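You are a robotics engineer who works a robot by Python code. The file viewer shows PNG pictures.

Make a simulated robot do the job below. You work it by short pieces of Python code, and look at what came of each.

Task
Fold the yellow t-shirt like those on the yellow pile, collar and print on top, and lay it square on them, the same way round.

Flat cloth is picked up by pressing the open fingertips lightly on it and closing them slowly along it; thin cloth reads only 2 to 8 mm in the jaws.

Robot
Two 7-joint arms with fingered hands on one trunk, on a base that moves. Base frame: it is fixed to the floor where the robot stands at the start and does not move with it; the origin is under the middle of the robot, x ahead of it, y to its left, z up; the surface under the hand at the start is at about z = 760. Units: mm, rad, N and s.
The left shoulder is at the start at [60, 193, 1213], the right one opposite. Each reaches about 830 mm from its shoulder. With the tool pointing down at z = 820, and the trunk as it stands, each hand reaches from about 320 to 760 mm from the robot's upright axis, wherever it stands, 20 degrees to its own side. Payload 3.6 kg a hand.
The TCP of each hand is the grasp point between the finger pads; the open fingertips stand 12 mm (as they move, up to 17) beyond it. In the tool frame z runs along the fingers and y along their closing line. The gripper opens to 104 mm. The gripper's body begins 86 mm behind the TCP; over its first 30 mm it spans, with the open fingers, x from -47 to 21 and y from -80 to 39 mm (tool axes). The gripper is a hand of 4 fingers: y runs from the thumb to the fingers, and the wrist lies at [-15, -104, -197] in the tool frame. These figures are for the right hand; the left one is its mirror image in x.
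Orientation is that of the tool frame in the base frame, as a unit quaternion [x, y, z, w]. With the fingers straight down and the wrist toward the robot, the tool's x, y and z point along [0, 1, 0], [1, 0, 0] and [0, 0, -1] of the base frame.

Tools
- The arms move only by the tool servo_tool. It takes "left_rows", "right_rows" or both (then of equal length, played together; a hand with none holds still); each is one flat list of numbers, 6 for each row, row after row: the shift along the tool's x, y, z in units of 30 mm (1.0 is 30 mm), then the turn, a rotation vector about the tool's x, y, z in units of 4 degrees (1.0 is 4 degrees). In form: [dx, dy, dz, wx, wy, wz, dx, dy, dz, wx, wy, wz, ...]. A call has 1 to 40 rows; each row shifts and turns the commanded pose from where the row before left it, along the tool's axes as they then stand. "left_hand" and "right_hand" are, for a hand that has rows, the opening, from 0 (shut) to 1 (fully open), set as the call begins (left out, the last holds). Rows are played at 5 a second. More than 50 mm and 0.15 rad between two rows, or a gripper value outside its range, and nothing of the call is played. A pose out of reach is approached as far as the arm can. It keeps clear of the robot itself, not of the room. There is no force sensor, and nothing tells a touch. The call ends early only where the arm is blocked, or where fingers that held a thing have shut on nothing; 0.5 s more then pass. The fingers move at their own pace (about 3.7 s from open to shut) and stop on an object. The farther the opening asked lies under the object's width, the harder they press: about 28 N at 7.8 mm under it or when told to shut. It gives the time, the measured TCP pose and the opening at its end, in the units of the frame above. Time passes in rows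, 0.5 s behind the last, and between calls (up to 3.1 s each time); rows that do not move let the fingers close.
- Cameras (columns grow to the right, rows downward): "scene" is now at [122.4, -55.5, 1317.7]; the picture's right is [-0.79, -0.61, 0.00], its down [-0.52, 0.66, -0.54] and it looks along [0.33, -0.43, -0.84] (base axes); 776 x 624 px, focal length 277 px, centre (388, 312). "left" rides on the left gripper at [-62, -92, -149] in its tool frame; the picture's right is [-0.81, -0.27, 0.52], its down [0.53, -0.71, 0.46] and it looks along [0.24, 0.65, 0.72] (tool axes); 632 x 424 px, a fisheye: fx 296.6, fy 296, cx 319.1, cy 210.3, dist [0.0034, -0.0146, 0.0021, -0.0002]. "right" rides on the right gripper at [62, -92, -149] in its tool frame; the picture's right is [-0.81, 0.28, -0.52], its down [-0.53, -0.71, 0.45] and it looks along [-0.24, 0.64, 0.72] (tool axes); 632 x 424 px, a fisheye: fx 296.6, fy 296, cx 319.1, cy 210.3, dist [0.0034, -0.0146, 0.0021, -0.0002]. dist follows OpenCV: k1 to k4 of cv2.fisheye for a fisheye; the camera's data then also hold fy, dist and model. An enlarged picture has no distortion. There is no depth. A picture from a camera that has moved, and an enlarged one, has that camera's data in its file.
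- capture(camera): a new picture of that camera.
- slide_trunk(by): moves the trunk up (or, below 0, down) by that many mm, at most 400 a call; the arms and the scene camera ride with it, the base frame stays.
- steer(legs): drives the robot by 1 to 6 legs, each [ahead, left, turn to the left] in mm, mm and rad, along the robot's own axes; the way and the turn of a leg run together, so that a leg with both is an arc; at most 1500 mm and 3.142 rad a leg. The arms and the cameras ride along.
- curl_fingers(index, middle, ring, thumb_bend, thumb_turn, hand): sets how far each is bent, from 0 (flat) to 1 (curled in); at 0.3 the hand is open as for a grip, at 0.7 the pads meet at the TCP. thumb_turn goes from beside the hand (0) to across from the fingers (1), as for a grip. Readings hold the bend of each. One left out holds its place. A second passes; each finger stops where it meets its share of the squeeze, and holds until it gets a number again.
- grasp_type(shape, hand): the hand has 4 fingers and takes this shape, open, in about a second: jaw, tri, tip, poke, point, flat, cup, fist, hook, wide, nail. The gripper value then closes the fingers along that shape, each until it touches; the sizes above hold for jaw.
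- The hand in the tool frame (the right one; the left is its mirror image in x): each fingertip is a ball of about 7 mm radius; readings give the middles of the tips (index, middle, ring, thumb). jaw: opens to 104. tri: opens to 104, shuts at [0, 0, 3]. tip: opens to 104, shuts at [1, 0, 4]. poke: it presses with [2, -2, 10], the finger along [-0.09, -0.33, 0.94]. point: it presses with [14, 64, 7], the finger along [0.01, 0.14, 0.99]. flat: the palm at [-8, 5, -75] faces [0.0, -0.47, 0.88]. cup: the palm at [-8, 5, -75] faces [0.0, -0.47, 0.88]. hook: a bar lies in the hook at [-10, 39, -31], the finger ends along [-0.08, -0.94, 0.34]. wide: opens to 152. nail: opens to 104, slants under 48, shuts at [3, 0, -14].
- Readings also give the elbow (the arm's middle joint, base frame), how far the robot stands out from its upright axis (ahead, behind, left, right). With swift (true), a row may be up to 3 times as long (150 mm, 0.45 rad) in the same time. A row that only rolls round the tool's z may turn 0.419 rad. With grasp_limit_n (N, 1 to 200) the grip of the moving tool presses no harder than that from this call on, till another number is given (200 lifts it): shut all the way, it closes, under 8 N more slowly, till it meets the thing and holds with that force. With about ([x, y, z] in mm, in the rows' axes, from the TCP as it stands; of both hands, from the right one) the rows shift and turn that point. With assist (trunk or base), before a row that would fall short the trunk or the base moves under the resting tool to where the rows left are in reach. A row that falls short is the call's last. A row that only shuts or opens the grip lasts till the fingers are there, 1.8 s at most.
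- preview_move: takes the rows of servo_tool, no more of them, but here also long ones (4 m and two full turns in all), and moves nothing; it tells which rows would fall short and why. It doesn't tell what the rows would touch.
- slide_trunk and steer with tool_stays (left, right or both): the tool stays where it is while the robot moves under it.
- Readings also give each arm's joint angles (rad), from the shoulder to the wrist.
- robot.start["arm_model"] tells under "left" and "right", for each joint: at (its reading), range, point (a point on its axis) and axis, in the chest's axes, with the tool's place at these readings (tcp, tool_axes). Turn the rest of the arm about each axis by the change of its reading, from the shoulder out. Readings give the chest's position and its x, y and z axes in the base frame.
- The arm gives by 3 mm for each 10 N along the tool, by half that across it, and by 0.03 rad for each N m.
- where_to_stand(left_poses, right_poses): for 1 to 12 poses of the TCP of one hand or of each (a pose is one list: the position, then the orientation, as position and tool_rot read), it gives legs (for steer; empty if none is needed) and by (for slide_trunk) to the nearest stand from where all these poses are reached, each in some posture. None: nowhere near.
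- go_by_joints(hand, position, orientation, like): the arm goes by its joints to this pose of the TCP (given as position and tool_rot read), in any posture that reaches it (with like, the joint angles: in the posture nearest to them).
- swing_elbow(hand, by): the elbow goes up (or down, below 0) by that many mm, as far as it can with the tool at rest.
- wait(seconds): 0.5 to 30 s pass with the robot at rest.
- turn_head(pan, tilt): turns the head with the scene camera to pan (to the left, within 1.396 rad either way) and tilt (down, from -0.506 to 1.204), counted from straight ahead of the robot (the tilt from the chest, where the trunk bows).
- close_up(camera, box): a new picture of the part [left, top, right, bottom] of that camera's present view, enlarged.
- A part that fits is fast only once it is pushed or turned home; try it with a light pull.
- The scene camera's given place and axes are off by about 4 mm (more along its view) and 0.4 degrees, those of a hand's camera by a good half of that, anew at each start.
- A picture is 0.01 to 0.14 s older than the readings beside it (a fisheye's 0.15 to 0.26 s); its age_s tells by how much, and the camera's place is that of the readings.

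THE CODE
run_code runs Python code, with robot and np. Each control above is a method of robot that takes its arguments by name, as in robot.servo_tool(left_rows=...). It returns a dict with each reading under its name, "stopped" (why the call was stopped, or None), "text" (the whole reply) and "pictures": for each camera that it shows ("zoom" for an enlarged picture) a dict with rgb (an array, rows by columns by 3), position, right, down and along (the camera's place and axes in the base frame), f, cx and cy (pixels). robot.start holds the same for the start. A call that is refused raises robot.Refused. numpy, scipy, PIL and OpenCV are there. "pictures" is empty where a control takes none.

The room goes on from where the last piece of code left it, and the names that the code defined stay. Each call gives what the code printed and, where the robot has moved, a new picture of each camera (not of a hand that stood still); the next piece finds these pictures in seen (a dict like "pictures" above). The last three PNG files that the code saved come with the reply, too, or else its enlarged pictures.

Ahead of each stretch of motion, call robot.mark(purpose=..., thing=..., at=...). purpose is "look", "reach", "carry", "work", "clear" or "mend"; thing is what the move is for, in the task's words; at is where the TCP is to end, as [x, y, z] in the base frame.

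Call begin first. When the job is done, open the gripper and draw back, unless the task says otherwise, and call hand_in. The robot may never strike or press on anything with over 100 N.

Request:
begin()

```text
The code runs in /workdir/runs/start0.
time_s: 0.0
left_position: [595.0, -11.0, 1047.8]
left_tool_rot: [0.707, 0.707, 0.0, 0.0]
left_gripper_width: 103.7
left_shape: jaw
left_bend: [0.3, 0.3, 0.3, 0.3, 0.97]
left_fingertips: [[-5.9, 58.6, 2.4], [11.1, 58.7, 3.4], [28.6, 59.5, -0.1], [-0.3, -58.8, 1.8]]
left_joint angles: [1.84, 0.29, -1.26, 1.541, 0.815, -1.569, 1.129]
left_elbow: [364.0, 255.0, 1175.0]
right_position: [337.7, -368.1, 1047.9]
right_tool_rot: [0.707, 0.707, 0.001, 0.001]
right_gripper_width: 103.7
right_shape: jaw
right_bend: [0.3, 0.3, 0.3, 0.3, 0.97]
right_fingertips: [[5.8, 57.8, 3.1], [-11.2, 59.7, 4.3], [-27.6, 58.7, 0.5], [-0.3, -58.8, 2.3]]
right_joint angles: [0.668, 2.475, -0.726, 2.449, 1.267, -0.176, 0.946]
right_elbow: [24.0, -401.0, 1444.0]
trunk travel left (down, up): [-443.0, 93.0]
robot x, y, heading: [5.0, -3.9, -0.002]
stands out: [670.0, 260.0, 320.0, 490.0]
chest position: [41.4, 0.0, 1220.8]
chest axes: [[0.913, 0.0, -0.4081], [0.0, 1.0, 0.0], [0.4081, 0.0, 0.913]]
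head pan, tilt: [-0.911, 1.0]
at 0 s; pictures: scene, right, left
```

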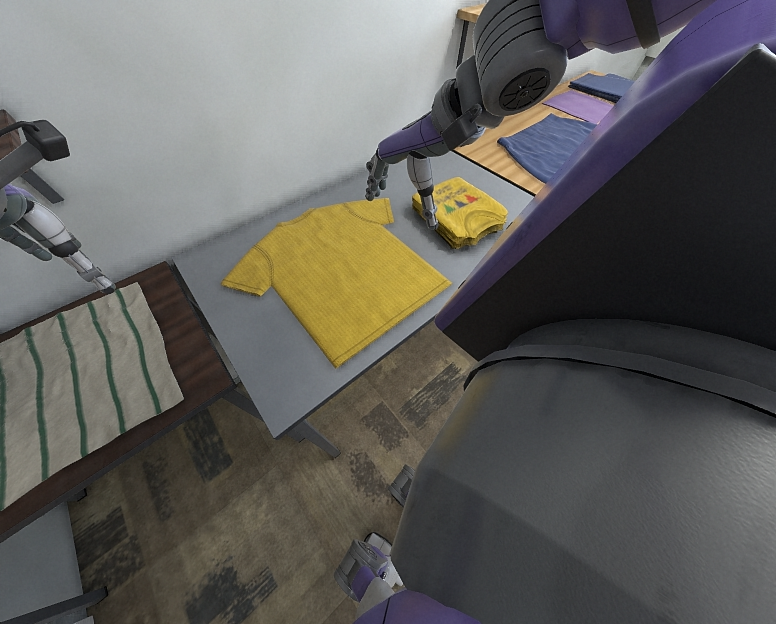

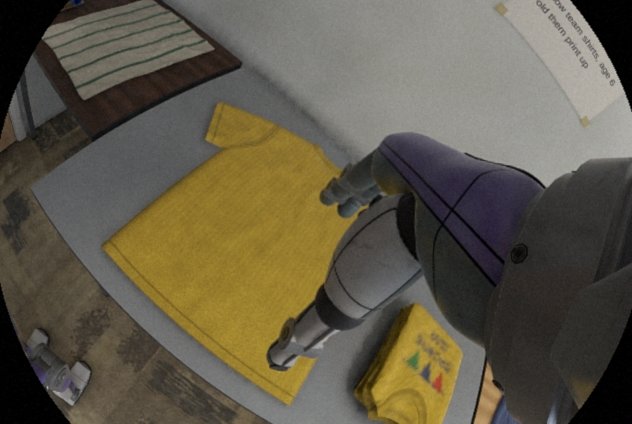

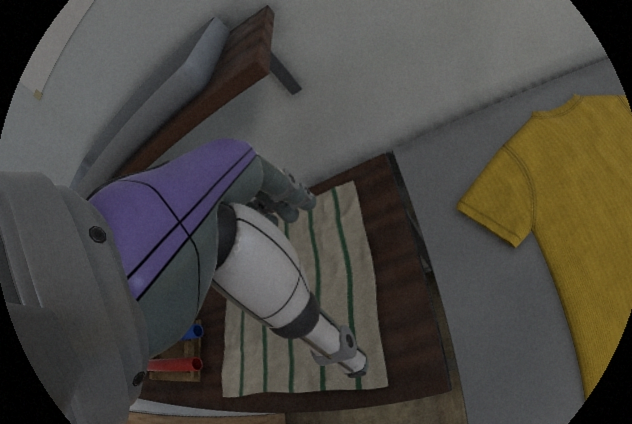

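```python
import json
s=robot.start
for k,v in s.items():
    if k not in('pictures','text'): print(k, v)
for c,p in s['pictures'].items():
    print(c,{k:(v if k!='rgb' else v.shape) for k,v in p.items()})
print([m for m in dir(robot) if not m.startswith('_')])
r=robot.close_up(camera='scene',box=[400,160,530,270])
print({k:(v if k!='rgb' else v.shape) for k,v in r['pictures']['zoom'].items()})
Z1=r['pictures']['zoom']
r=robot.close_up(camera='scene',box=[200,170,470,390]);Z2=r['pictures']['zoom']
r=robot.close_up(camera='right',box=[340,290,500,424]);Z3=r['pictures']['zoom']
```

```text
stopped None
time_s 0.0
left_position [595.0, -11.0, 1047.8]
left_tool_rot [0.707, 0.707, 0.0, 0.0]
left_gripper_width 103.7
left_shape jaw
left_bend [0.3, 0.3, 0.3, 0.3, 0.97]
left_fingertips [[-5.9, 58.6, 2.4], [11.1, 58.7, 3.4], [28.6, 59.5, -0.1], [-0.3, -58.8, 1.8]]
left_joint angles [1.84, 0.29, -1.26, 1.541, 0.815, -1.569, 1.129]
left_elbow [364.0, 255.0, 1175.0]
right_position [337.7, -368.1, 1047.9]
right_tool_rot [0.707, 0.707, 0.001, 0.001]
right_gripper_width 103.7
right_shape jaw
right_bend [0.3, 0.3, 0.3, 0.3, 0.97]
right_fingertips [[5.8, 57.8, 3.1], [-11.2, 59.7, 4.3], [-27.6, 58.7, 0.5], [-0.3, -58.8, 2.3]]
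right_joint angles [0.668, 2.475, -0.726, 2.449, 1.267, -0.176, 0.946]
right_elbow [24.0, -401.0, 1444.0]
trunk travel left (down, up) [-443.0, 93.0]
robot x, y, heading [5.0, -3.9, -0.002]
stands out [670.0, 260.0, 320.0, 490.0]
chest position [41.4, 0.0, 1220.8]
chest axes [[0.913, 0.0, -0.4081], [0.0, 1.0, 0.0], [0.4081, 0.0, 0.913]]
head pan, tilt [-0.911, 1.0]
arm_model {'left': {'at': [1.84028, 0.28972, -1.25995, 1.54165, 0.81489, -1.56975, 1.1287], 'range': [[-1.15192, 2.96706], [-0.40143, 2.56563], [-2.56563, 2.56563], [0.03491, 2.51327], [-2.86234, 2.86234], [-2.00713, 2.00713], [-3.00197, 3.00197]], 'point': [[20.0, 124.6, 0.0], [20.0, 192.6, 0.0], [106.5, 219.4, 23.9], [313.5, 255.2, 90.3], [359.4, 181.0, 131.9], [400.1, 4.0, 205.3], [448.2, 4.0, 178.7]], 'axis': [[0.0, -1.0, 0.0], [-0.2662, 0.0, 0.9639], [-0.9237, -0.2858, -0.2551], [0.3377, -0.2931, -0.8945], [-0.2077, 0.9036, -0.3746], [-0.4364, -0.4283, -0.7913], [-0.8757, 0.0, 0.4829]], 'slides': [False, False, False, False, False, False, False], 'tcp': [576.0, -11.0, 68.0], 'tool_axes': [[-0.0002, 1.0, -0.0005], [0.9127, 0.0004, 0.4087], [0.4087, -0.0003, -0.9127]]}, 'right': {'at': [0.66794, 2.47558, -0.72693, 2.44887, 1.26711, -0.17628, 0.94632], 'range': [[-1.15192, 2.96706], [-0.40143, 2.56563], [-2.56563, 2.56563], [0.03491, 2.51327], [-2.86234, 2.86234], [-2.00713, 2.00713], [-3.00197, 3.00197]], 'point': [[20.0, -124.6, 0.0], [20.0, -192.6, 0.0], [-25.6, -250.4, 57.8], [-107.4, -400.6, 196.7], [-13.6, -410.8, 175.8], [165.0, -383.0, 100.4], [213.1, -383.1, 73.8]], 'axis': [[0.0, -1.0, 0.0], [-0.7851, 0.0, -0.6193], [-0.487, -0.6178, 0.6174], [0.2358, 0.5876, 0.774], [0.9118, 0.1417, -0.3854], [0.3913, -0.5845, 0.7108], [0.8758, -0.0006, -0.4826]], 'slides': [False, False, False, False, False, False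, False], 'tcp': [341.0, -368.2, -36.9], 'tool_axes': [[0.0005, 1.0, -0.0004], [0.9125, -0.0003, 0.409], [0.409, -0.0005, -0.9125]]}}
scene {'position': array([ 122.4,  -55.5, 1317.7]), 'right': array([-0.7896, -0.6136,  0.    ]), 'down': array([-0.5163,  0.6645, -0.5403]), 'along': array([ 0.3315, -0.4266, -0.8415]), 'f': 277.1, 'cx': 388.0, 'cy': 312.0, 'age_s': 0.033, 'rgb': (624, 776, 3)}
right {'position': array([ 245.8, -306.6, 1195.9]), 'right': array([ 0.2746, -0.8097,  0.5186]), 'down': array([-0.7122, -0.5337, -0.4559]), 'along': array([ 0.646 , -0.2442, -0.7233]), 'f': 296.6, 'cx': 319.1, 'cy': 210.3, 'fy': 296.0, 'dist': array([ 0.0034, -0.0146,  0.0021, -0.0002]), 'model': 'fisheye', 'age_s': 0.19, 'rgb': (424, 632, 3)}
left {'position': array([ 502.7,  -71.7, 1196.1]), 'right': array([-0.2735, -0.8112, -0.5168]), 'down': array([-0.7134,  0.5314, -0.4568]), 'along': array([ 0.6453,  0.2439, -0.724 ]), 'f': 296.6, 'cx': 319.1, 'cy': 210.3, 'fy': 296.0, 'dist': array([ 0.0034, -0.0146,  0.0021, -0.0002]), 'model': 'fisheye', 'age_s': 0.236, 'rgb': (424, 632, 3)}
['Refused', 'start']
{'position': array([ 122.4,  -55.5, 1317.7]), 'right': array([-0.7896, -0.6136,  0.    ]), 'down': array([-0.5163,  0.6645, -0.5403]), 'along': array([ 0.3315, -0.4266, -0.8415]), 'f': 1571.8, 'cx': -48.8, 'cy': 862.3, 'age_s': 0.033, 'rgb': (624, 776, 3)}
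at 0 s; pictures: 002_zoom.png, 003_zoom.png, 004_zoom.png
```

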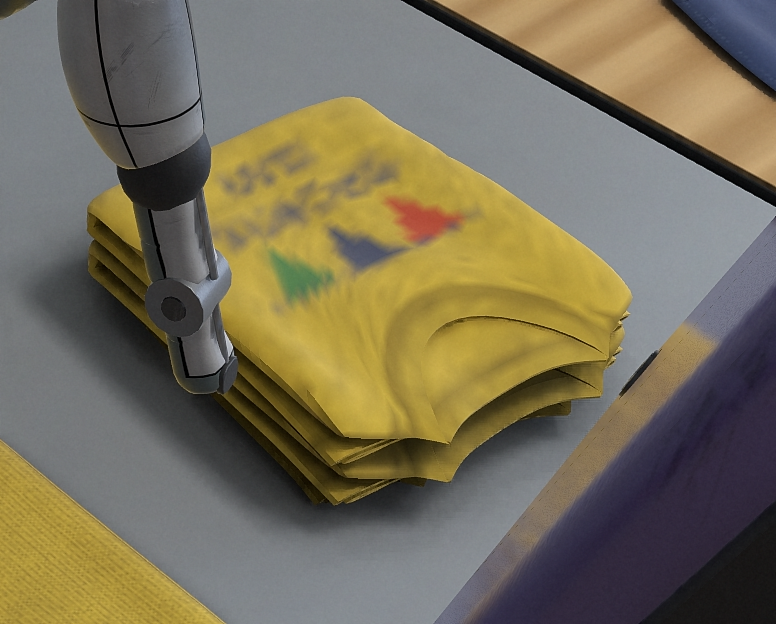

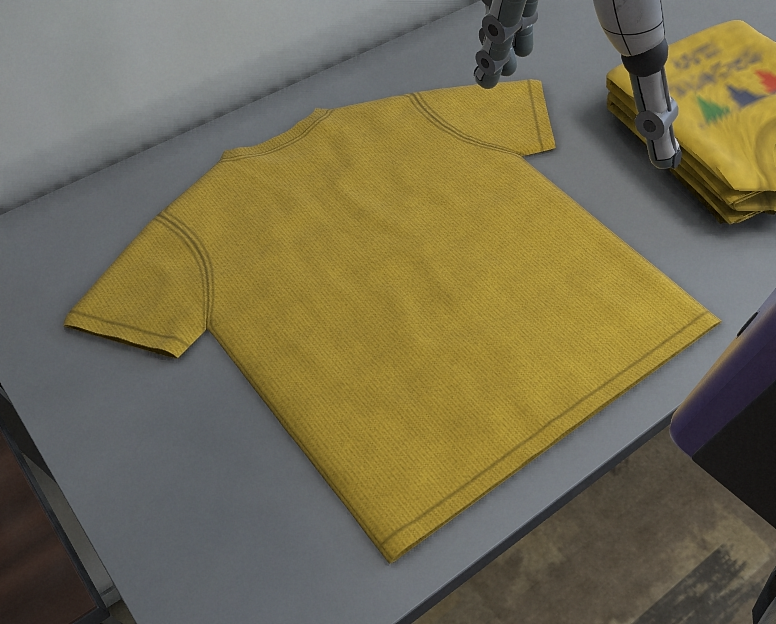

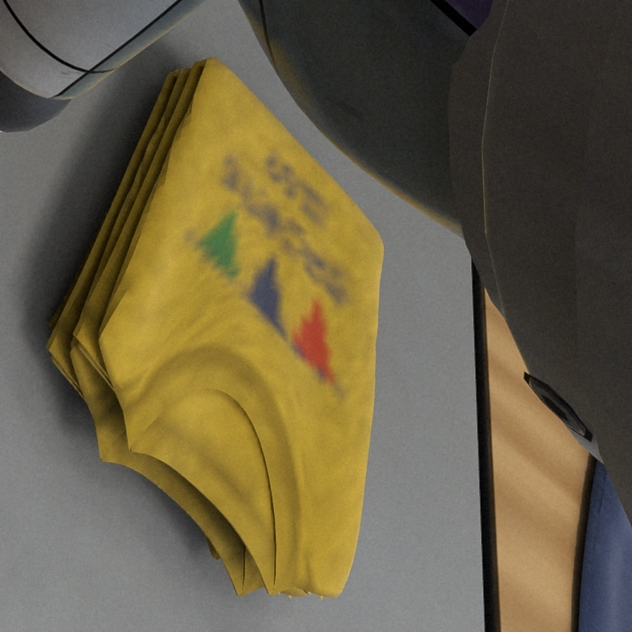

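```python
import cv2
from PIL import Image, ImageDraw
from scipy.spatial.transform import Rotation as R
def proj(p,X):
    X=np.asarray(X,float); d=X-p['position']
    x=d@p['right']; y=d@p['down']; z=d@p['along']
    if p.get('model')=='fisheye':
        r=np.hypot(x,y); th=np.arctan2(r,z); k=p['dist']
        td=th*(1+k[0]*th**2+k[1]*th**4+k[2]*th**6+k[3]*th**8)
        s=td/np.maximum(r,1e-9)
        return np.stack([p['cx']+p['f']*x*s,p['cy']+p['fy']*y*s],-1)
    z=np.where(z>1,z,1e-3)
    return np.stack([p['cx']+p['f']*x/z,p['cy']+p['f']*y/z],-1)
def ray(p,u,v):
    if p.get('model')=='fisheye':
        a=(u-p['cx'])/p['f']; b=(v-p['cy'])/p['fy']; td=np.hypot(a,b); th=td;k=p['dist']
        for _ in range(20): th=td/(1+k[0]*th**2+k[1]*th**4+k[2]*th**6+k[3]*th**8)
        d=np.sin(th)*(a*p['right']+b*p['down'])/max(td,1e-9)+np.cos(th)*p['along']
    else:
        d=(u-p['cx'])/p['f']*p['right']+(v-p['cy'])/p['f']*p['down']+p['along']
    return d/np.linalg.norm(d)
def onz(p,u,v,z=760):
    d=ray(p,u,v); return p['position']+d*(z-p['position'][2])/d[2]
def tri(obs):
    A=np.zeros((3,3));b=np.zeros(3)
    for p,u,v in obs:
        d=ray(p,u,v);M=np.eye(3)-np.outer(d,d);A+=M;b+=M@p['position']
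    X=np.linalg.solve(A,b)
    return X,[float(np.linalg.norm(np.cross(X-p['position'],ray(p,u,v)))) for p,u,v in obs]
def top(p,x0,x1,y0,y1,z=760,s=1.0,name=None,grid=50):
    # up = +x, left = +y
    H=int((x1-x0)*s);W=int((y1-y0)*s)
    xx=x1-np.arange(H)/s; yy=y1-np.arange(W)/s
    X=np.stack([np.repeat(xx[:,None],W,1),np.repeat(yy[None],H,0),np.full((H,W),z)],-1)
    uv=proj(p,X).astype(np.float32)
    im=cv2.remap(np.ascontiguousarray(p['rgb']),uv[...,0],uv[...,1],cv2.INTER_CUBIC)
    if name:
        I=Image.fromarray(im);D=ImageDraw.Draw(I,'RGBA')
        if grid:
            for x in range(int(np.ceil(x0/grid))*grid,int(x1),grid):
                D.line([(0,(x1-x)*s),(W,(x1-x)*s)],fill=(0,255,255,70));D.text((2,(x1-x)*s),str(x),fill=(255,255,255))
            for y in range(int(np.ceil(y0/grid))*grid,int(y1),grid):
                D.line([((y1-y)*s,0),((y1-y)*s,H)],fill=(0,255,255,70));D.text(((y1-y)*s+2,2),str(y),fill=(255,255,255))
        I.save(name)
    return im
P0=s['pictures']
top(P0['scene'],100,900,-900,100,name='a.png')
top(P0['right'],100,900,-900,100,name='b.png')
r=robot.close_up(camera='right',box=[480,0,632,140])
Image.fromarray(r['pictures']['zoom']['rgb']).save('c.png')
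```

```text
at 0 s; pictures: a.png, b.png, c.png
```

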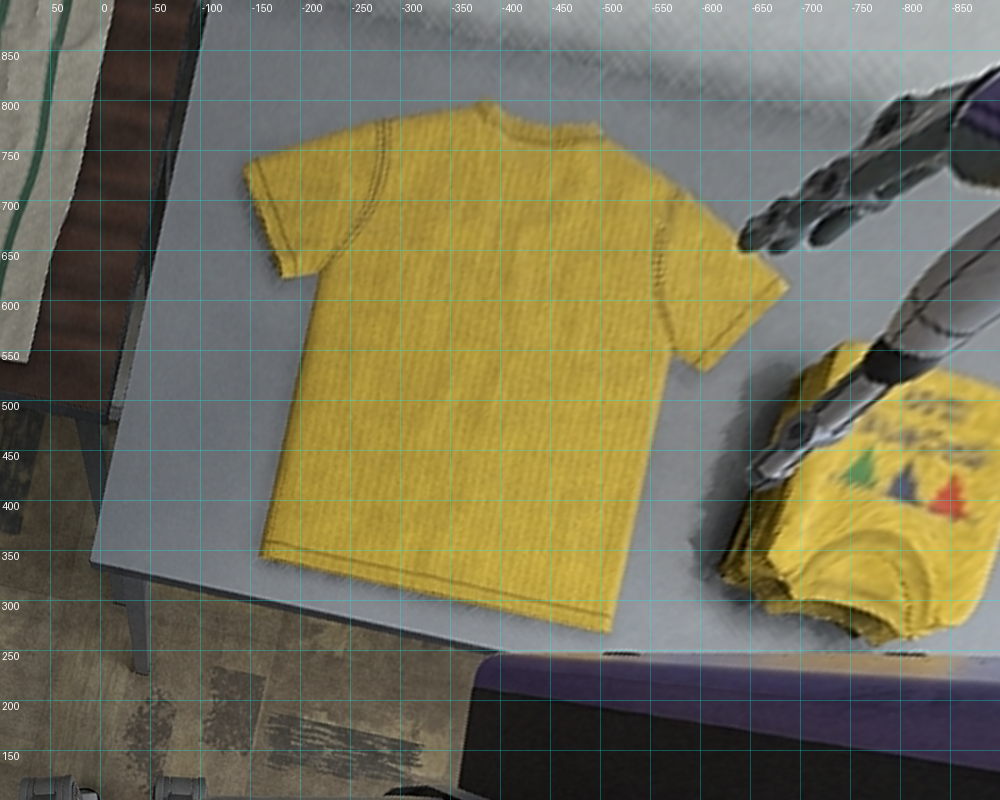

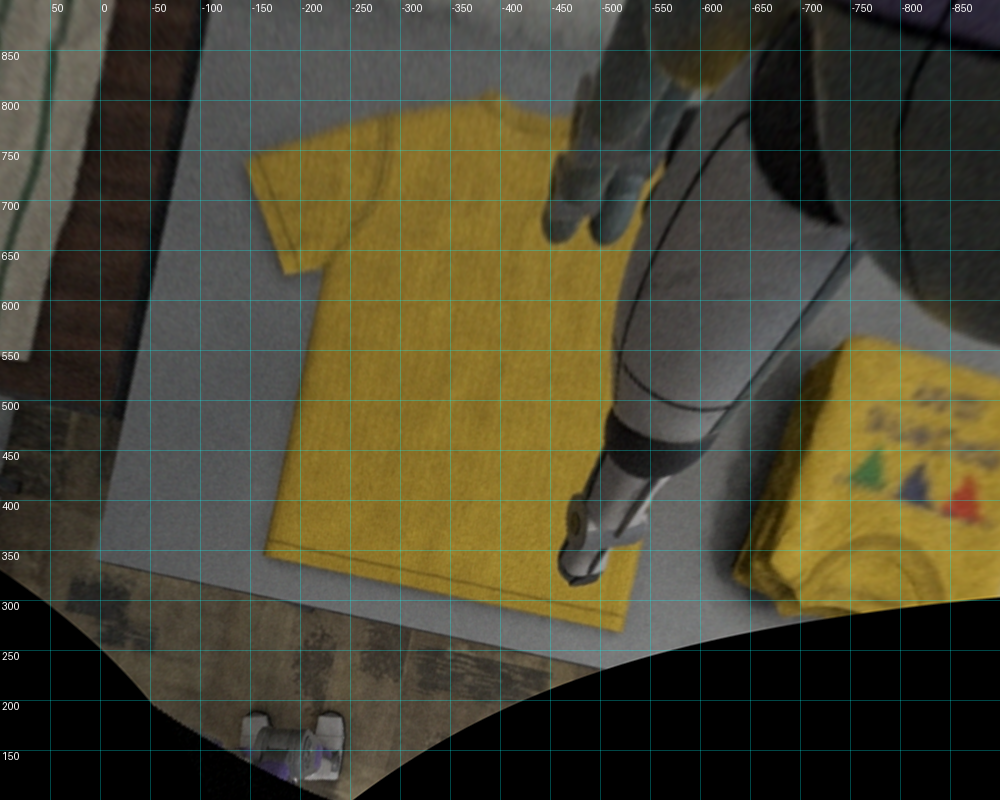

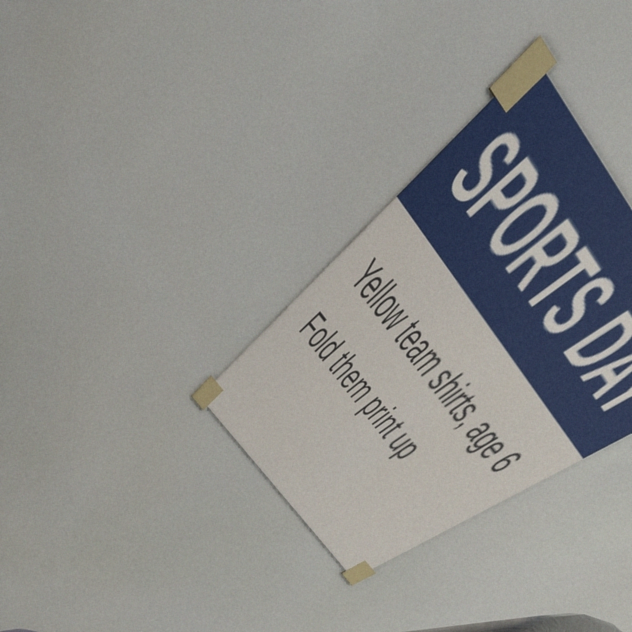

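```python
np.set_printoptions(precision=1,suppress=True)
for n,a,b in [('FL',(90,205),(210,60)),('FR',(352,97),(382,245)),('NL',(340,436),(100,345)),('colL',(449,442),(130,452)),('colR',(607,360),(275,593)),('NR',(632,297),(345,595)),('colL2',(451,482),(102,461)),('green',(272,248),(234,210)),('blue',(333,229),(273,257)),('red',(386,198),(316,298))]:
    print(n,*tri([(Z1,*a),(Z3,*b)]))
r=robot.close_up(camera='right',box=[80,80,320,320]);Z4=r['pictures']['zoom']
r=robot.close_up(camera='left',box=[440,70,632,270]);Z5=r['pictures']['zoom']
r=robot.close_up(camera='scene',box=[430,190,520,260]);Z6=r['pictures']['zoom']
```

```text
FL [ 579.5 -779.1  730.9] [1.4736852614549891, 1.4736852614548086]
FR [  523.3 -1020.1   708.3] [6.255978420043736, 6.255978420044027]
NL [ 338.  -662.   766.7] [5.472435011120272, 5.4724350111202575]
colL [ 294.4 -695.2  763.9] [4.647374566499295, 4.64737456649944]
colR [ 259.6 -811.   761.5] [7.433019203060204, 7.433019203060285]
NR [ 270.1 -859.7  769. ] [8.68466137769496, 8.684661377695033]
colL2 [ 287.5 -698.4  738. ] [4.38764188045045, 4.387641880450421]
green [ 474.  -823.4  721.5] [0.44659744172725235, 0.44659744172709037]
blue [ 465.  -891.1  701. ] [1.9332730640925024, 1.9332730640924538]
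red [ 444.9 -918.2  718.1] [3.8061189745866906, 3.8061189745865533]
at 0 s; pictures: 006_zoom.png, 007_zoom.png, 008_zoom.png
```

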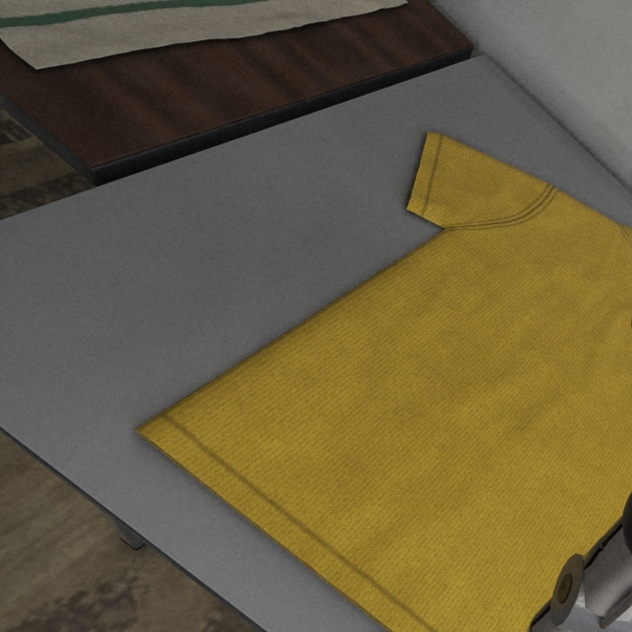

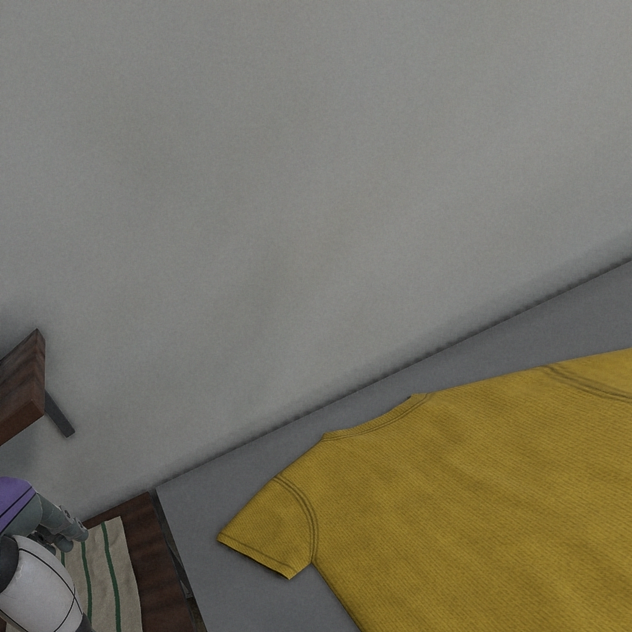

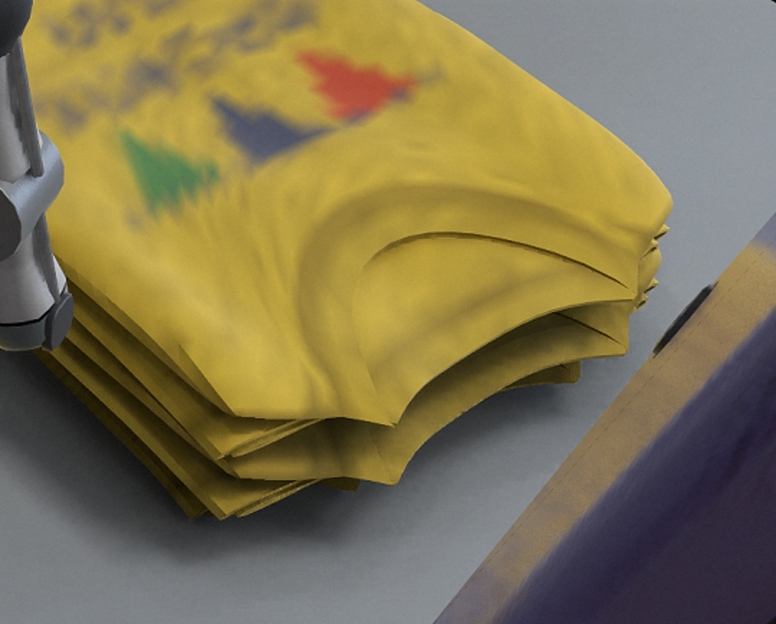

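```python
print(tri([(Z2,65,323),(Z4,429,132),(Z5,217,538)]))
print(tri([(Z2,179,358),(Z4,407,209),(Z5,291,579)]))
print(tri([(Z2,208,327),(Z4,447,229),(Z5,313,563)]))
print(tri([(Z2,391,562),(Z4,136,430)]))
for n,uv in dict(hemL=(391,562),hemR=(720,321),pitL=(208,327),pitR=(525,155),slL1=(65,323),slL2=(179,358),slR1=(541,80),slR2=(555,149),neckL=(224,151),neckR=(320,108),shL=(160,213),shR=(415,93),edge1=(400,620),edge2=(670,417)).items():
    print(n,onz(Z2,*uv,762))
r=robot.close_up(camera='scene',box=[400,160,560,290]);Z7=r['pictures']['zoom']
top(Z7,200,600,-950,-550,z=810,s=2,name='a.png')
top(Z3,200,600,-950,-550,z=810,s=2,name='b.png')
```

```text
(array([ 734.8, -146.3,  759.1]), [2.6300063548505723, 2.3147788792943214, 1.4619488429771499])
(array([ 620.1, -185.7,  761.9]), [4.275111629948875, 3.647490129375421, 2.34332741612112])
(array([ 628. , -223.9,  759.9]), [3.7804342344328803, 4.8737379077199074, 2.643644595826497])
(array([ 346.7, -161.1,  749.7]), [0.3740050464801362, 0.3740050464801757])
hemL [ 341.5 -158.9  762. ]
hemR [ 265.8 -506.7  762. ]
pitL [ 624.4 -219.4  762. ]
pitR [ 542.7 -573.6  762. ]
slL1 [ 729.5 -143.5  762. ]
slL2 [ 617.2 -181.6  762. ]
slR1 [ 607.5 -684.8  762. ]
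slR2 [ 523.5 -600.6  762. ]
neckL [ 798.1 -383.2  762. ]
neckR [ 770.  -495.2  762. ]
shL [ 776.  -283.5  762. ]
shR [ 705.  -579.2  762. ]
edge1 [ 306.2 -131.2  762. ]
edge2 [ 246.3 -393.3  762. ]
at 0 s; pictures: a.png, b.png
```

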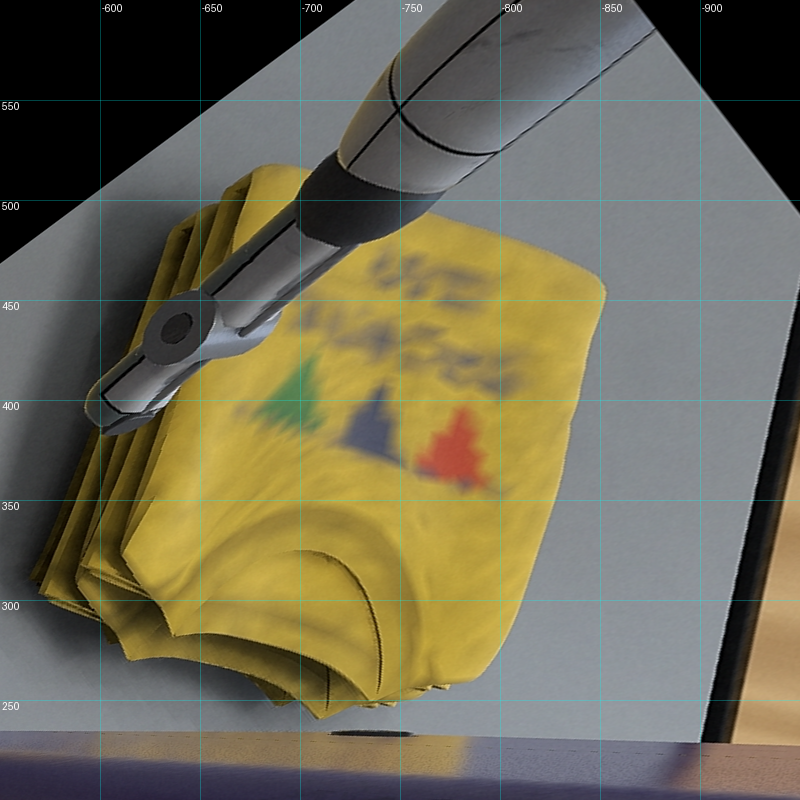

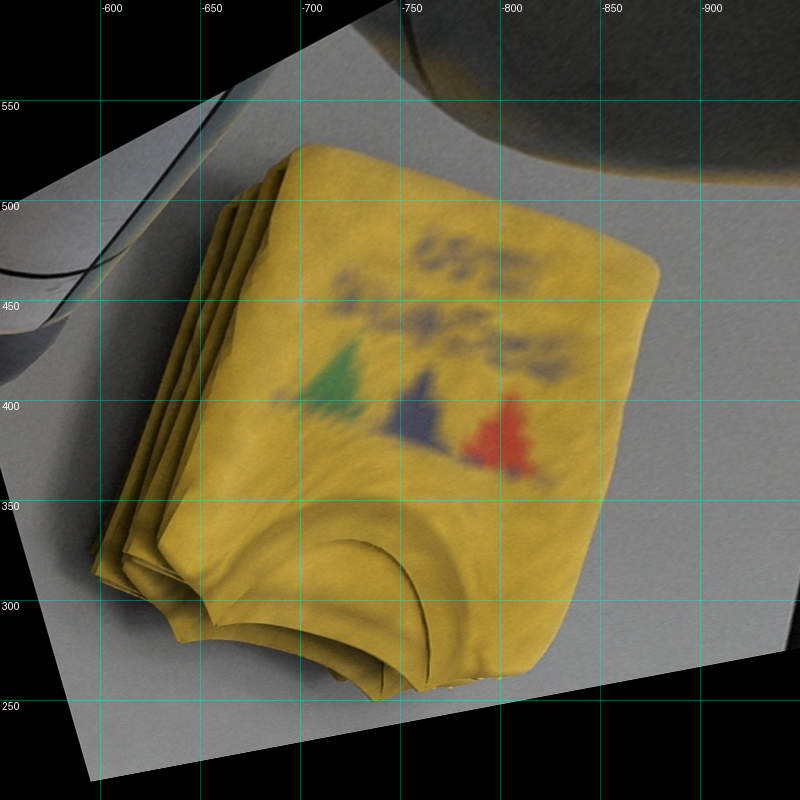

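```python
print(onz(P0['scene'],365,565,100),onz(P0['scene'],405,485,100),onz(P0['right'],55,365,100))
print(tri([(P0['scene'],405,485),(P0['right'],55,365)]))
robot.mark(purpose='look',thing='the table and the room before the base',at=[337.7,-368.1,1047.9])
r=robot.turn_head(pan=0.0,tilt=0.7)
print(r['text'])
```

```text
[ 54.6 155.3 100. ] [  81.8 -106.5  100. ] [ 24.6 -21.1 100. ]
(array([ 88. , -96.2, 395.8]), [4.21236168695666, 4.212361686956732])
time_s: 1.6
left_position: [595.0, -11.0, 1047.8]
left_tool_rot: [0.707, 0.707, 0.0, 0.0]
left_gripper_width: 103.7
left_shape: jaw
left_bend: [0.3, 0.3, 0.3, 0.3, 0.97]
left_fingertips: [[-5.9, 58.6, 2.4], [11.1, 58.7, 3.4], [28.6, 59.5, -0.1], [-0.3, -58.8, 1.8]]
left_joint angles: [1.84, 0.29, -1.26, 1.541, 0.815, -1.569, 1.129]
left_elbow: [364.0, 255.0, 1175.0]
right_position: [337.7, -368.1, 1047.9]
right_tool_rot: [0.707, 0.707, 0.001, 0.001]
right_gripper_width: 103.7
right_shape: jaw
right_bend: [0.3, 0.3, 0.3, 0.3, 0.97]
right_fingertips: [[5.8, 57.8, 3.1], [-11.2, 59.7, 4.3], [-27.6, 58.7, 0.5], [-0.3, -58.8, 2.3]]
right_joint angles: [0.668, 2.475, -0.726, 2.449, 1.267, -0.176, 0.946]
right_elbow: [24.0, -401.0, 1444.0]
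trunk travel left (down, up): [-443.0, 93.0]
robot x, y, heading: [5.0, -3.9, -0.002]
stands out: [670.0, 260.0, 320.0, 490.0]
chest position: [41.4, 0.0, 1220.8]
chest axes: [[0.913, 0.0, -0.4081], [0.0, 1.0, 0.0], [0.4081, 0.0, 0.913]]
head pan, tilt: [-0.002, 0.7]
at 2 s; pictures: scene
```

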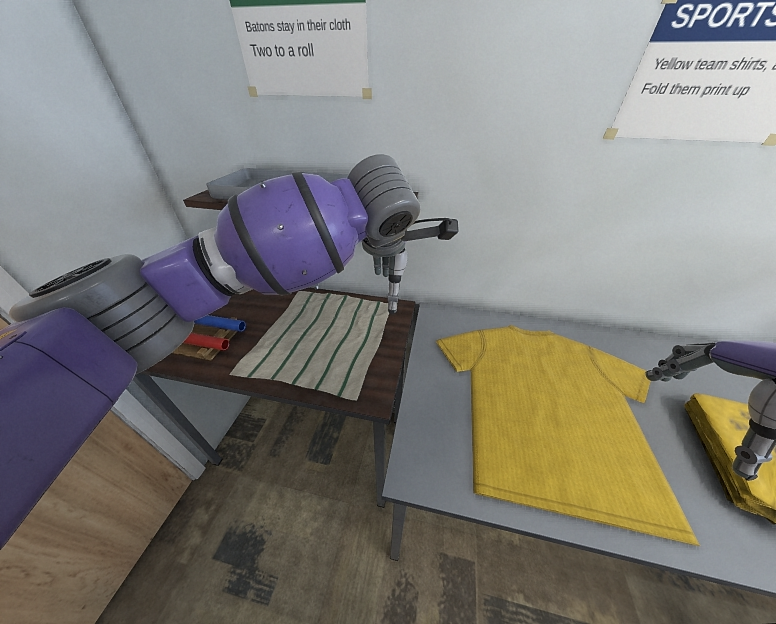

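```python
S1=seen['scene']; print({k:v for k,v in S1.items() if k!='rgb'})
print(onz(S1,388,623,760),onz(S1,388,623,0))
r=robot.close_up(camera='scene',box=[420,300,720,560]);Z8=r['pictures']['zoom']
top(Z8,200,900,-800,-50,z=762,s=1.3,name='a.png')
A=np.radians(-12.4); O=np.array([303.6,-332.8])
U=np.array([np.cos(A),np.sin(A),0]);V=np.array([-np.sin(A),np.cos(A),0]);Zv=np.array([0,0,1.])
def W(u,v,z): return np.array([O[0],O[1],0])+u*U+v*V+z*Zv
def UV(X): d=np.asarray(X)-np.array([O[0],O[1],0]); return np.array([d@U,d@V,X[2]])
def Rt(yaw,pitch=0,roll=0):
    # yaw (deg) of tool y from shirt u; pitch>0: fingers point toward +tool y (wrist leans back); roll about tool y
    a=A+np.radians(yaw)
    y=np.array([np.cos(a),np.sin(a),0]);z=-Zv;x=np.cross(y,z)
    return R.from_matrix(np.stack([x,y,z],1))*R.from_euler('x',-pitch,degrees=True)*R.from_euler('y',roll,degrees=True)
def pose(u,v,z,yaw,pitch=0,roll=0): return list(W(u,v,z))+list(Rt(yaw,pitch,roll).as_quat())
print(Rt(0,20).as_matrix().round(2).tolist())
for L,Rr in [([pose(365,255,772,-80),pose(365,-60,780,-90)],[pose(20,160,772,90),pose(20,35,780,90)]),
             ([pose(365,255,772,-60),pose(365,-60,780,-60)],[pose(20,160,772,70),pose(20,35,780,70)]),
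             ([pose(465,75,772,-25),pose(20,75,790,-25)],[pose(465,-75,772,25),pose(20,-75,790,25)])]:
    print(robot.where_to_stand(left_poses=L,right_poses=Rr)['text'])
```

```text
{'position': array([ 165.2,   -0.1, 1341.3]), 'right': array([-0., -1.,  0.]), 'down': array([-0.6,  0. , -0.8]), 'along': array([ 0.8, -0. , -0.6]), 'f': 277.1, 'cx': 388.0, 'cy': 312.0, 'age_s': 0.036}
[181.6  -0.2 760. ] [203.   -0.2   0. ]
[[0.21, 0.92, 0.33], [0.98, -0.2, -0.07], [0.0, 0.34, -0.94]]
legs: [[225.0, -300.0, 0.0], [0.0, 0.0, -0.262]]
by: 0.0
legs: [[150.0, -300.0, 0.0], [0.0, 0.0, -0.524]]
by: 0.0
legs: None
by: None
at 2 s; pictures: scene, a.png
```

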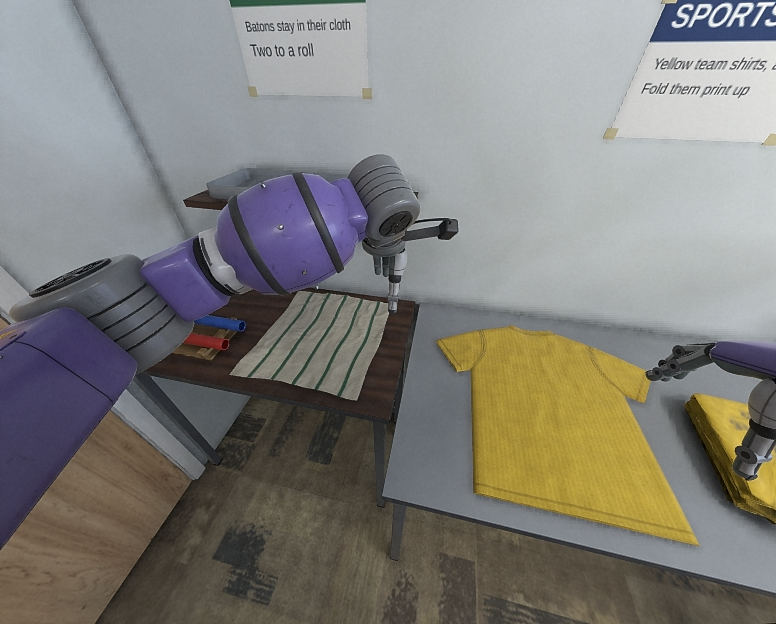

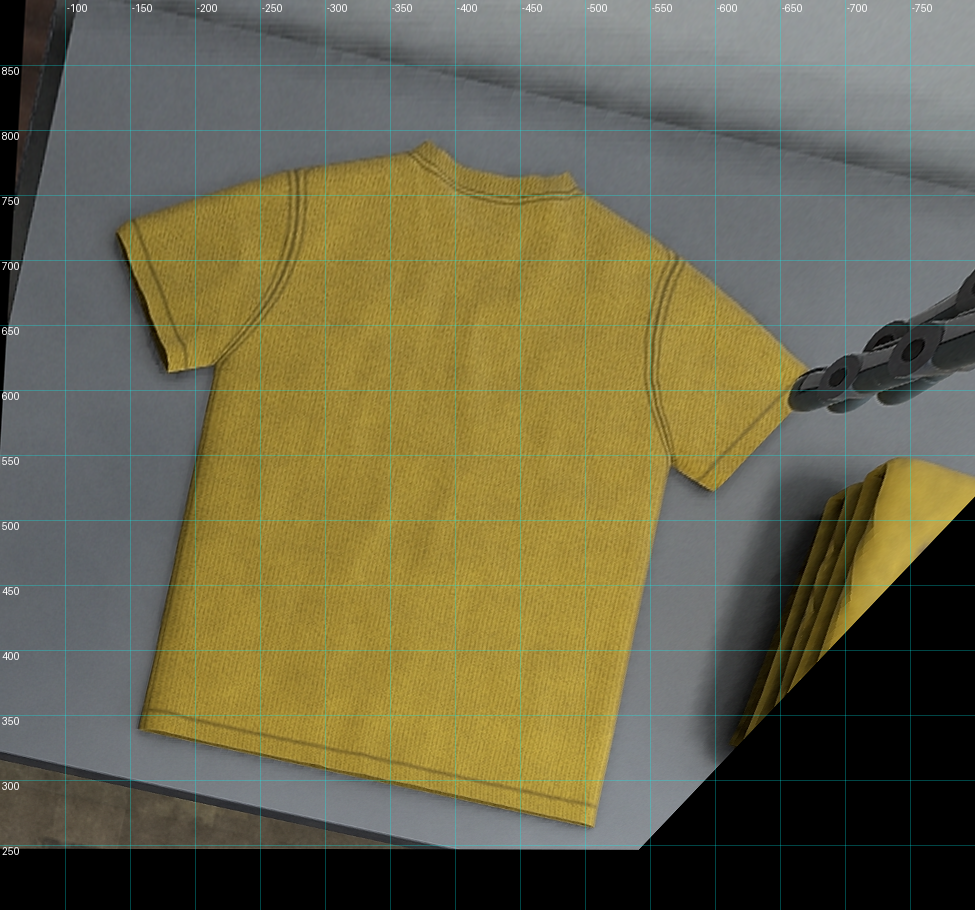

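```python
from scipy.optimize import least_squares
AM=s['arm_model']
CA0=np.array(s['chest axes']).T; CP0=np.array(s['chest position'])
def fk(h,q,pts=False):
    m=AM[h];Rm=np.eye(3);t=np.zeros(3);P=[]
    for i in range(7):
        p=np.array(m['point'][i]);a=np.array(m['axis'][i]);a=a/np.linalg.norm(a)
        P.append(Rm@p+t)
        th=q[i]-m['at'][i];K=np.array([[0,-a[2],a[1]],[a[2],0,-a[0]],[-a[1],a[0],0]])
        Ri=np.eye(3)+np.sin(th)*K+(1-np.cos(th))*K@K
        t=Rm@(p-Ri@p)+t;Rm=Rm@Ri
    out=(Rm@np.array(m['tcp'])+t,Rm@np.array(m['tool_axes']).T)
    return out+(np.array(P),) if pts else out
def chest(stand):
    u,v,yaw,dz=stand
    Rz=R.from_euler('z',A+np.radians(yaw)).as_matrix()
    return W(u,v,0)+Rz@(CP0-np.array([5,-3.9,0])*np.array([1,0,0])+[0,0,dz]),Rz@CA0
def ik(h,ps,stand,q0=None,n=6):
    cp,ca=chest(stand);X=ca.T@(np.array(ps[:3])-cp);Rg=ca.T@R.from_quat(ps[3:]).as_matrix()
    rg=np.array(AM[h]['range']);lo=rg[:,0]+.05;hi=rg[:,1]-.05
    best=None;rng=np.random.default_rng(0)
    def f(q):
        p,Rm=fk(h,q);return np.r_[(p-X)/200,R.from_matrix(Rm@Rg.T).as_rotvec()]
    for k in range(n):
        qi=np.clip(q0 if (k==0 and q0 is not None) else ([1.2,.8,-1,1.5,1,-.8,1] if k<=1 else rng.uniform(lo,hi)),lo+1e-3,hi-1e-3)
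        o=least_squares(f,qi,bounds=(lo,hi),max_nfev=60)
        e=np.linalg.norm(o.fun)*200
        if best is None or e<best[0]: best=(e,o.x)
        if e<.5:break
    return best
print(CA0@fk('left',AM['left']['at'])[0]+CP0)
tests={'Lsl80':('left',pose(365,255,772,-80)),'Lsl60':('left',pose(365,255,772,-60)),'Lsl45':('left',pose(365,255,772,-45)),'Lpl90':('left',pose(365,-60,780,-90)),'Lpl60':('left',pose(365,-60,780,-60)),'Lpl45':('left',pose(365,-60,780,-45)),'Rhem90':('right',pose(20,160,772,90)),'Rhem70':('right',pose(20,160,772,70)),'Lsh':('left',pose(465,75,772,-25)),'Lsh_end':('left',pose(20,75,790,-25))}
import time;t0=time.time()
for st in [(-330,0,0,0),(-280,0,0,0),(-230,0,0,0),(-330,0,0,-150),(-280,0,0,-150),(-230,0,0,-150)]:
    print(st,{k:round(ik(h,p,st,n=3)[0]) for k,(h,p) in tests.items()})
print(time.time()-t0)
```

```text
[ 595.   -11.  1047.8]
(-330, 0, 0, 0) {'Lsl80': 69, 'Lsl60': 46, 'Lsl45': 30, 'Lpl90': 78, 'Lpl60': 46, 'Lpl45': 34, 'Rhem90': 0, 'Rhem70': 0, 'Lsh': 79, 'Lsh_end': 0}
(-280, 0, 0, 0) {'Lsl80': 37, 'Lsl60': 14, 'Lsl45': 0, 'Lpl90': 45, 'Lpl60': 12, 'Lpl45': 0, 'Rhem90': 0, 'Rhem70': 0, 'Lsh': 40, 'Lsh_end': 0}
(-230, 0, 0, 0) {'Lsl80': 7, 'Lsl60': 0, 'Lsl45': 0, 'Lpl90': 13, 'Lpl60': 0, 'Lpl45': 0, 'Rhem90': 0, 'Rhem70': 0, 'Lsh': 3, 'Lsh_end': 0}
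(-330, 0, 0, -150) {'Lsl80': 42, 'Lsl60': 18, 'Lsl45': 0, 'Lpl90': 50, 'Lpl60': 17, 'Lpl45': 3, 'Rhem90': 0, 'Rhem70': 0, 'Lsh': 44, 'Lsh_end': 21}
(-280, 0, 0, -150) {'Lsl80': 10, 'Lsl60': 0, 'Lsl45': 0, 'Lpl90': 18, 'Lpl60': 0, 'Lpl45': 0, 'Rhem90': 0, 'Rhem70': 0, 'Lsh': 7, 'Lsh_end': 55}
(-230, 0, 0, -150) {'Lsl80': 0, 'Lsl60': 0, 'Lsl45': 0, 'Lpl90': 0, 'Lpl60': 0, 'Lpl45': 0, 'Rhem90': 0, 'Rhem70': 0, 'Lsh': 0, 'Lsh_end': 87}
7.365199089050293
at 2 s; pictures: none, as the robot has not moved
```

```python
from scipy.spatial.transform import Slerp
last=robot.capture(camera='scene')
ST={'r':s}
def cur(h):
    r=ST['r'];return np.array(r[h+'_position'],float),R.from_quat(r[h+'_tool_rot'])
def rows_from(p0,R0,poses):
    out=[]
    for p,Rr in poses:
        out+=list(R0.inv().apply(p-p0)/30)+list((R0.inv()*Rr).as_rotvec()/np.radians(4));p0,R0=p,Rr
    return [float(x) for x in out]
def P(u,v,z,yaw,pitch=0,roll=0): return (W(u,v,z),Rt(yaw,pitch,roll))
def virt(ps,st):
    u,v,yaw=st[:3];dz=st[3] if len(st)>3 else 0
    x,y,hd=ST['r']['robot x, y, heading']
    T=R.from_euler('z',hd-(A+np.radians(yaw)))
    return (T.apply(ps[0]-W(u,v,0))+[x,y,-dz],T*ps[1])
def prev(L=None,Rr=None,st=None):
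    kw={}
    for h,ps in(('left',L),('right',Rr)):
        if ps: kw[h+'_rows']=rows_from(*cur(h),[virt(p,st) if st else p for p in ps])
    return robot.preview_move(**kw)['text']
for st in [(-200,0,0),(-180,0,0),(-220,0,0)]:
    print(st)
    print(prev([P(365,255,860,-80),P(365,255,772,-80),P(365,97,930,-85),P(365,-60,780,-90)],[P(20,160,860,90),P(20,160,772,90),P(20,97,840,90),P(20,35,780,90)],st))
    print(prev([P(465,75,860,-25),P(465,75,772,-25),P(246,75,950,-25),P(100,75,860,-40),P(20,75,790,-60)],[P(465,-75,860,25),P(465,-75,772,25),P(246,-75,950,25),P(100,-75,860,40),P(20,-75,790,60)],st))
```

```text
(-200, 0, 0)
right hand would fall short: row 1, 2, 3, 4 (row 1: joint 4 at its end (1 is at the shoulder); short by 538.0 mm and 1.484 rad; another posture of the arm reaches the last pose; with assist the robot looks for a place from which the rows are in reach)
left fingertips at the last pose, as now bent (base frame): [[564.0, -123.0, 777.0], [581.0, -124.0, 776.0], [598.0, -125.0, 780.0], [570.0, -6.0, 778.0]]
right fingertips at the last pose, as now bent (base frame): [[219.0, 89.0, 777.0], [236.0, 90.0, 776.0], [253.0, 89.0, 780.0], [225.0, -28.0, 778.0]]
left hand would fall short: row 4 (row 4: joint 4 at its end (1 is at the shoulder); short by 11.0 mm and 0.017 rad; another posture of the arm reaches the last pose; with assist the robot looks for a place from which the rows are in reach)
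right hand would fall short: row 4, 5 (row 4: joint 4 at its end (1 is at the shoulder); short by 21.0 mm and 0.035 rad; another posture of the arm reaches the last pose; with assist the robot looks for a place from which the rows are in reach)
left fingertips at the last pose, as now bent (base frame): [[249.0, 17.0, 787.0], [264.0, 25.0, 786.0], [279.0, 32.0, 790.0], [196.0, 122.0, 788.0]]
right fingertips at the last pose, as now bent (base frame): [[248.0, -26.0, 787.0], [264.0, -34.0, 786.0], [278.0, -42.0, 790.0], [195.0, -130.0, 788.0]]
(-180, 0, 0)
right hand would fall short: row 1, 2, 3, 4 (row 1: joint 4 at its end (1 is at the shoulder); short by 543.0 mm and 1.484 rad; another posture of the arm reaches the last pose; with assist the robot looks for a place from which the rows are in reach)
left fingertips at the last pose, as now bent (base frame): [[544.0, -123.0, 777.0], [561.0, -124.0, 776.0], [578.0, -125.0, 780.0], [550.0, -6.0, 778.0]]
right fingertips at the last pose, as now bent (base frame): [[199.0, 89.0, 777.0], [216.0, 90.0, 776.0], [233.0, 90.0, 780.0], [205.0, -28.0, 778.0]]
left hand would fall short: row 4, 5 (row 4: joint 4 at its end (1 is at the shoulder); short by 64.0 mm and 0.105 rad; another posture of the arm reaches the last pose; with assist the robot looks for a place from which the rows are in reach)
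right hand would fall short: row 4, 5 (row 4: joint 4 at its end (1 is at the shoulder); short by 70.0 mm and 0.105 rad; another posture of the arm reaches the last pose; with assist the robot looks for a place from which the rows are in reach)
left fingertips at the last pose, as now bent (base frame): [[229.0, 17.0, 787.0], [244.0, 25.0, 786.0], [259.0, 32.0, 790.0], [176.0, 122.0, 788.0]]
right fingertips at the last pose, as now bent (base frame): [[228.0, -26.0, 787.0], [244.0, -34.0, 786.0], [258.0, -42.0, 790.0], [175.0, -130.0, 788.0]]
(-220, 0, 0)
left hand would fall short: row 4 (row 4: the arm is stretched; short by 20.0 mm and 0.0 rad; the last pose is in reach with the trunk moved by -150.0 mm; with assist the robot looks for a place from which the rows are in reach)
right hand would fall short: row 1, 2, 3, 4 (row 1: joint 4 at its end (1 is at the shoulder); short by 531.0 mm and 1.466 rad; another posture of the arm reaches the last pose; with assist the robot looks for a place from which the rows are in reach)
left fingertips at the last pose, as now bent (base frame): [[584.0, -123.0, 777.0], [601.0, -124.0, 776.0], [618.0, -125.0, 780.0], [590.0, -6.0, 778.0]]
right fingertips at the last pose, as now bent (base frame): [[239.0, 88.0, 777.0], [256.0, 89.0, 776.0], [273.0, 89.0, 780.0], [245.0, -29.0, 778.0]]
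every row is in reach
left fingertips at the last pose, as now bent (base frame): [[269.0, 17.0, 787.0], [284.0, 25.0, 786.0], [299.0, 32.0, 790.0], [216.0, 121.0, 788.0]]
right fingertips at the last pose, as now bent (base frame): [[268.0, -26.0, 787.0], [284.0, -34.0, 786.0], [298.0, -43.0, 790.0], [215.0, -131.0, 788.0]]
at 2 s; pictures: scene
```

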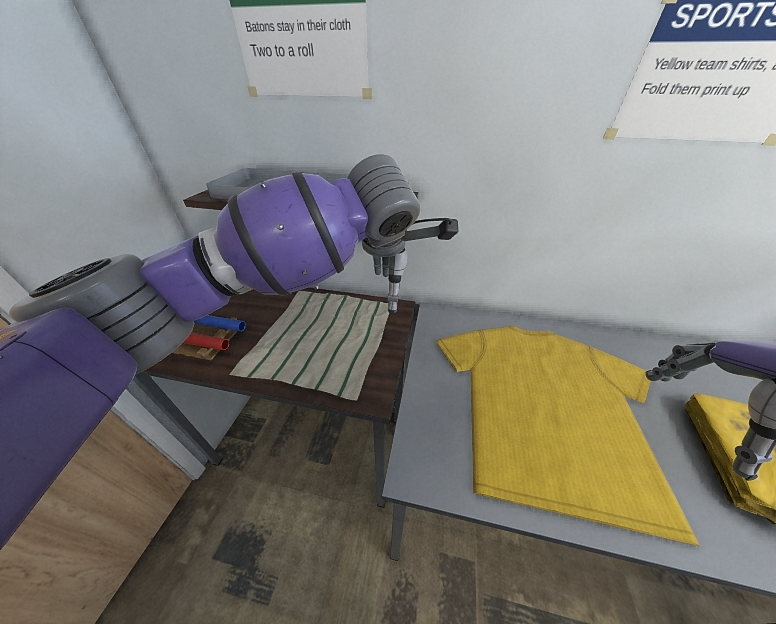

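```python
def keep(r):
    ST['r']=r;return r
tg=W(-220,0,0)
robot.mark(purpose='reach',thing='the yellow t-shirt',at=list(map(float,W(113,-364,1048))))
r=keep(robot.steer(legs=[[113.8,-270.9,-0.2144]]))
print(r['text']); x,y,hd=r['robot x, y, heading'];print(UV([x,y,0]),np.degrees(hd-A))
```

```text
time_s: 4.7
left_position: [664.3, -419.7, 1048.0]
left_tool_rot: [0.779, 0.627, 0.001, 0.001]
left_gripper_width: 103.7
left_shape: jaw
left_bend: [0.3, 0.3, 0.3, 0.3, 0.97]
left_fingertips: [[-5.9, 58.6, 2.4], [11.1, 58.7, 3.4], [28.6, 59.5, -0.1], [-0.3, -58.8, 1.8]]
left_joint angles: [1.84, 0.29, -1.26, 1.541, 0.815, -1.571, 1.129]
left_elbow: [496.0, -111.0, 1175.0]
right_position: [336.6, -713.8, 1048.3]
right_tool_rot: [0.779, 0.627, 0.0, 0.001]
right_gripper_width: 103.7
right_shape: jaw
right_bend: [0.3, 0.3, 0.3, 0.3, 0.97]
right_fingertips: [[5.8, 57.8, 3.1], [-11.2, 59.7, 4.3], [-27.6, 58.7, 0.5], [-0.3, -58.8, 2.3]]
right_joint angles: [0.667, 2.477, -0.726, 2.449, 1.267, -0.176, 0.946]
right_elbow: [23.0, -679.0, 1444.0]
trunk travel left (down, up): [-443.0, 93.0]
robot x, y, heading: [84.1, -283.7, -0.213]
stands out: [670.0, 260.0, 330.0, 490.0]
chest position: [125.7, -290.8, 1220.8]
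chest axes: [[0.892, -0.195, -0.4078], [0.2133, 0.977, -0.0008], [0.3986, -0.0863, 0.9131]]
head pan, tilt: [-0.002, 0.7]
[-224.9    0.8    0. ] 0.1959989637134655
at 5 s; pictures: scene, right, left
```

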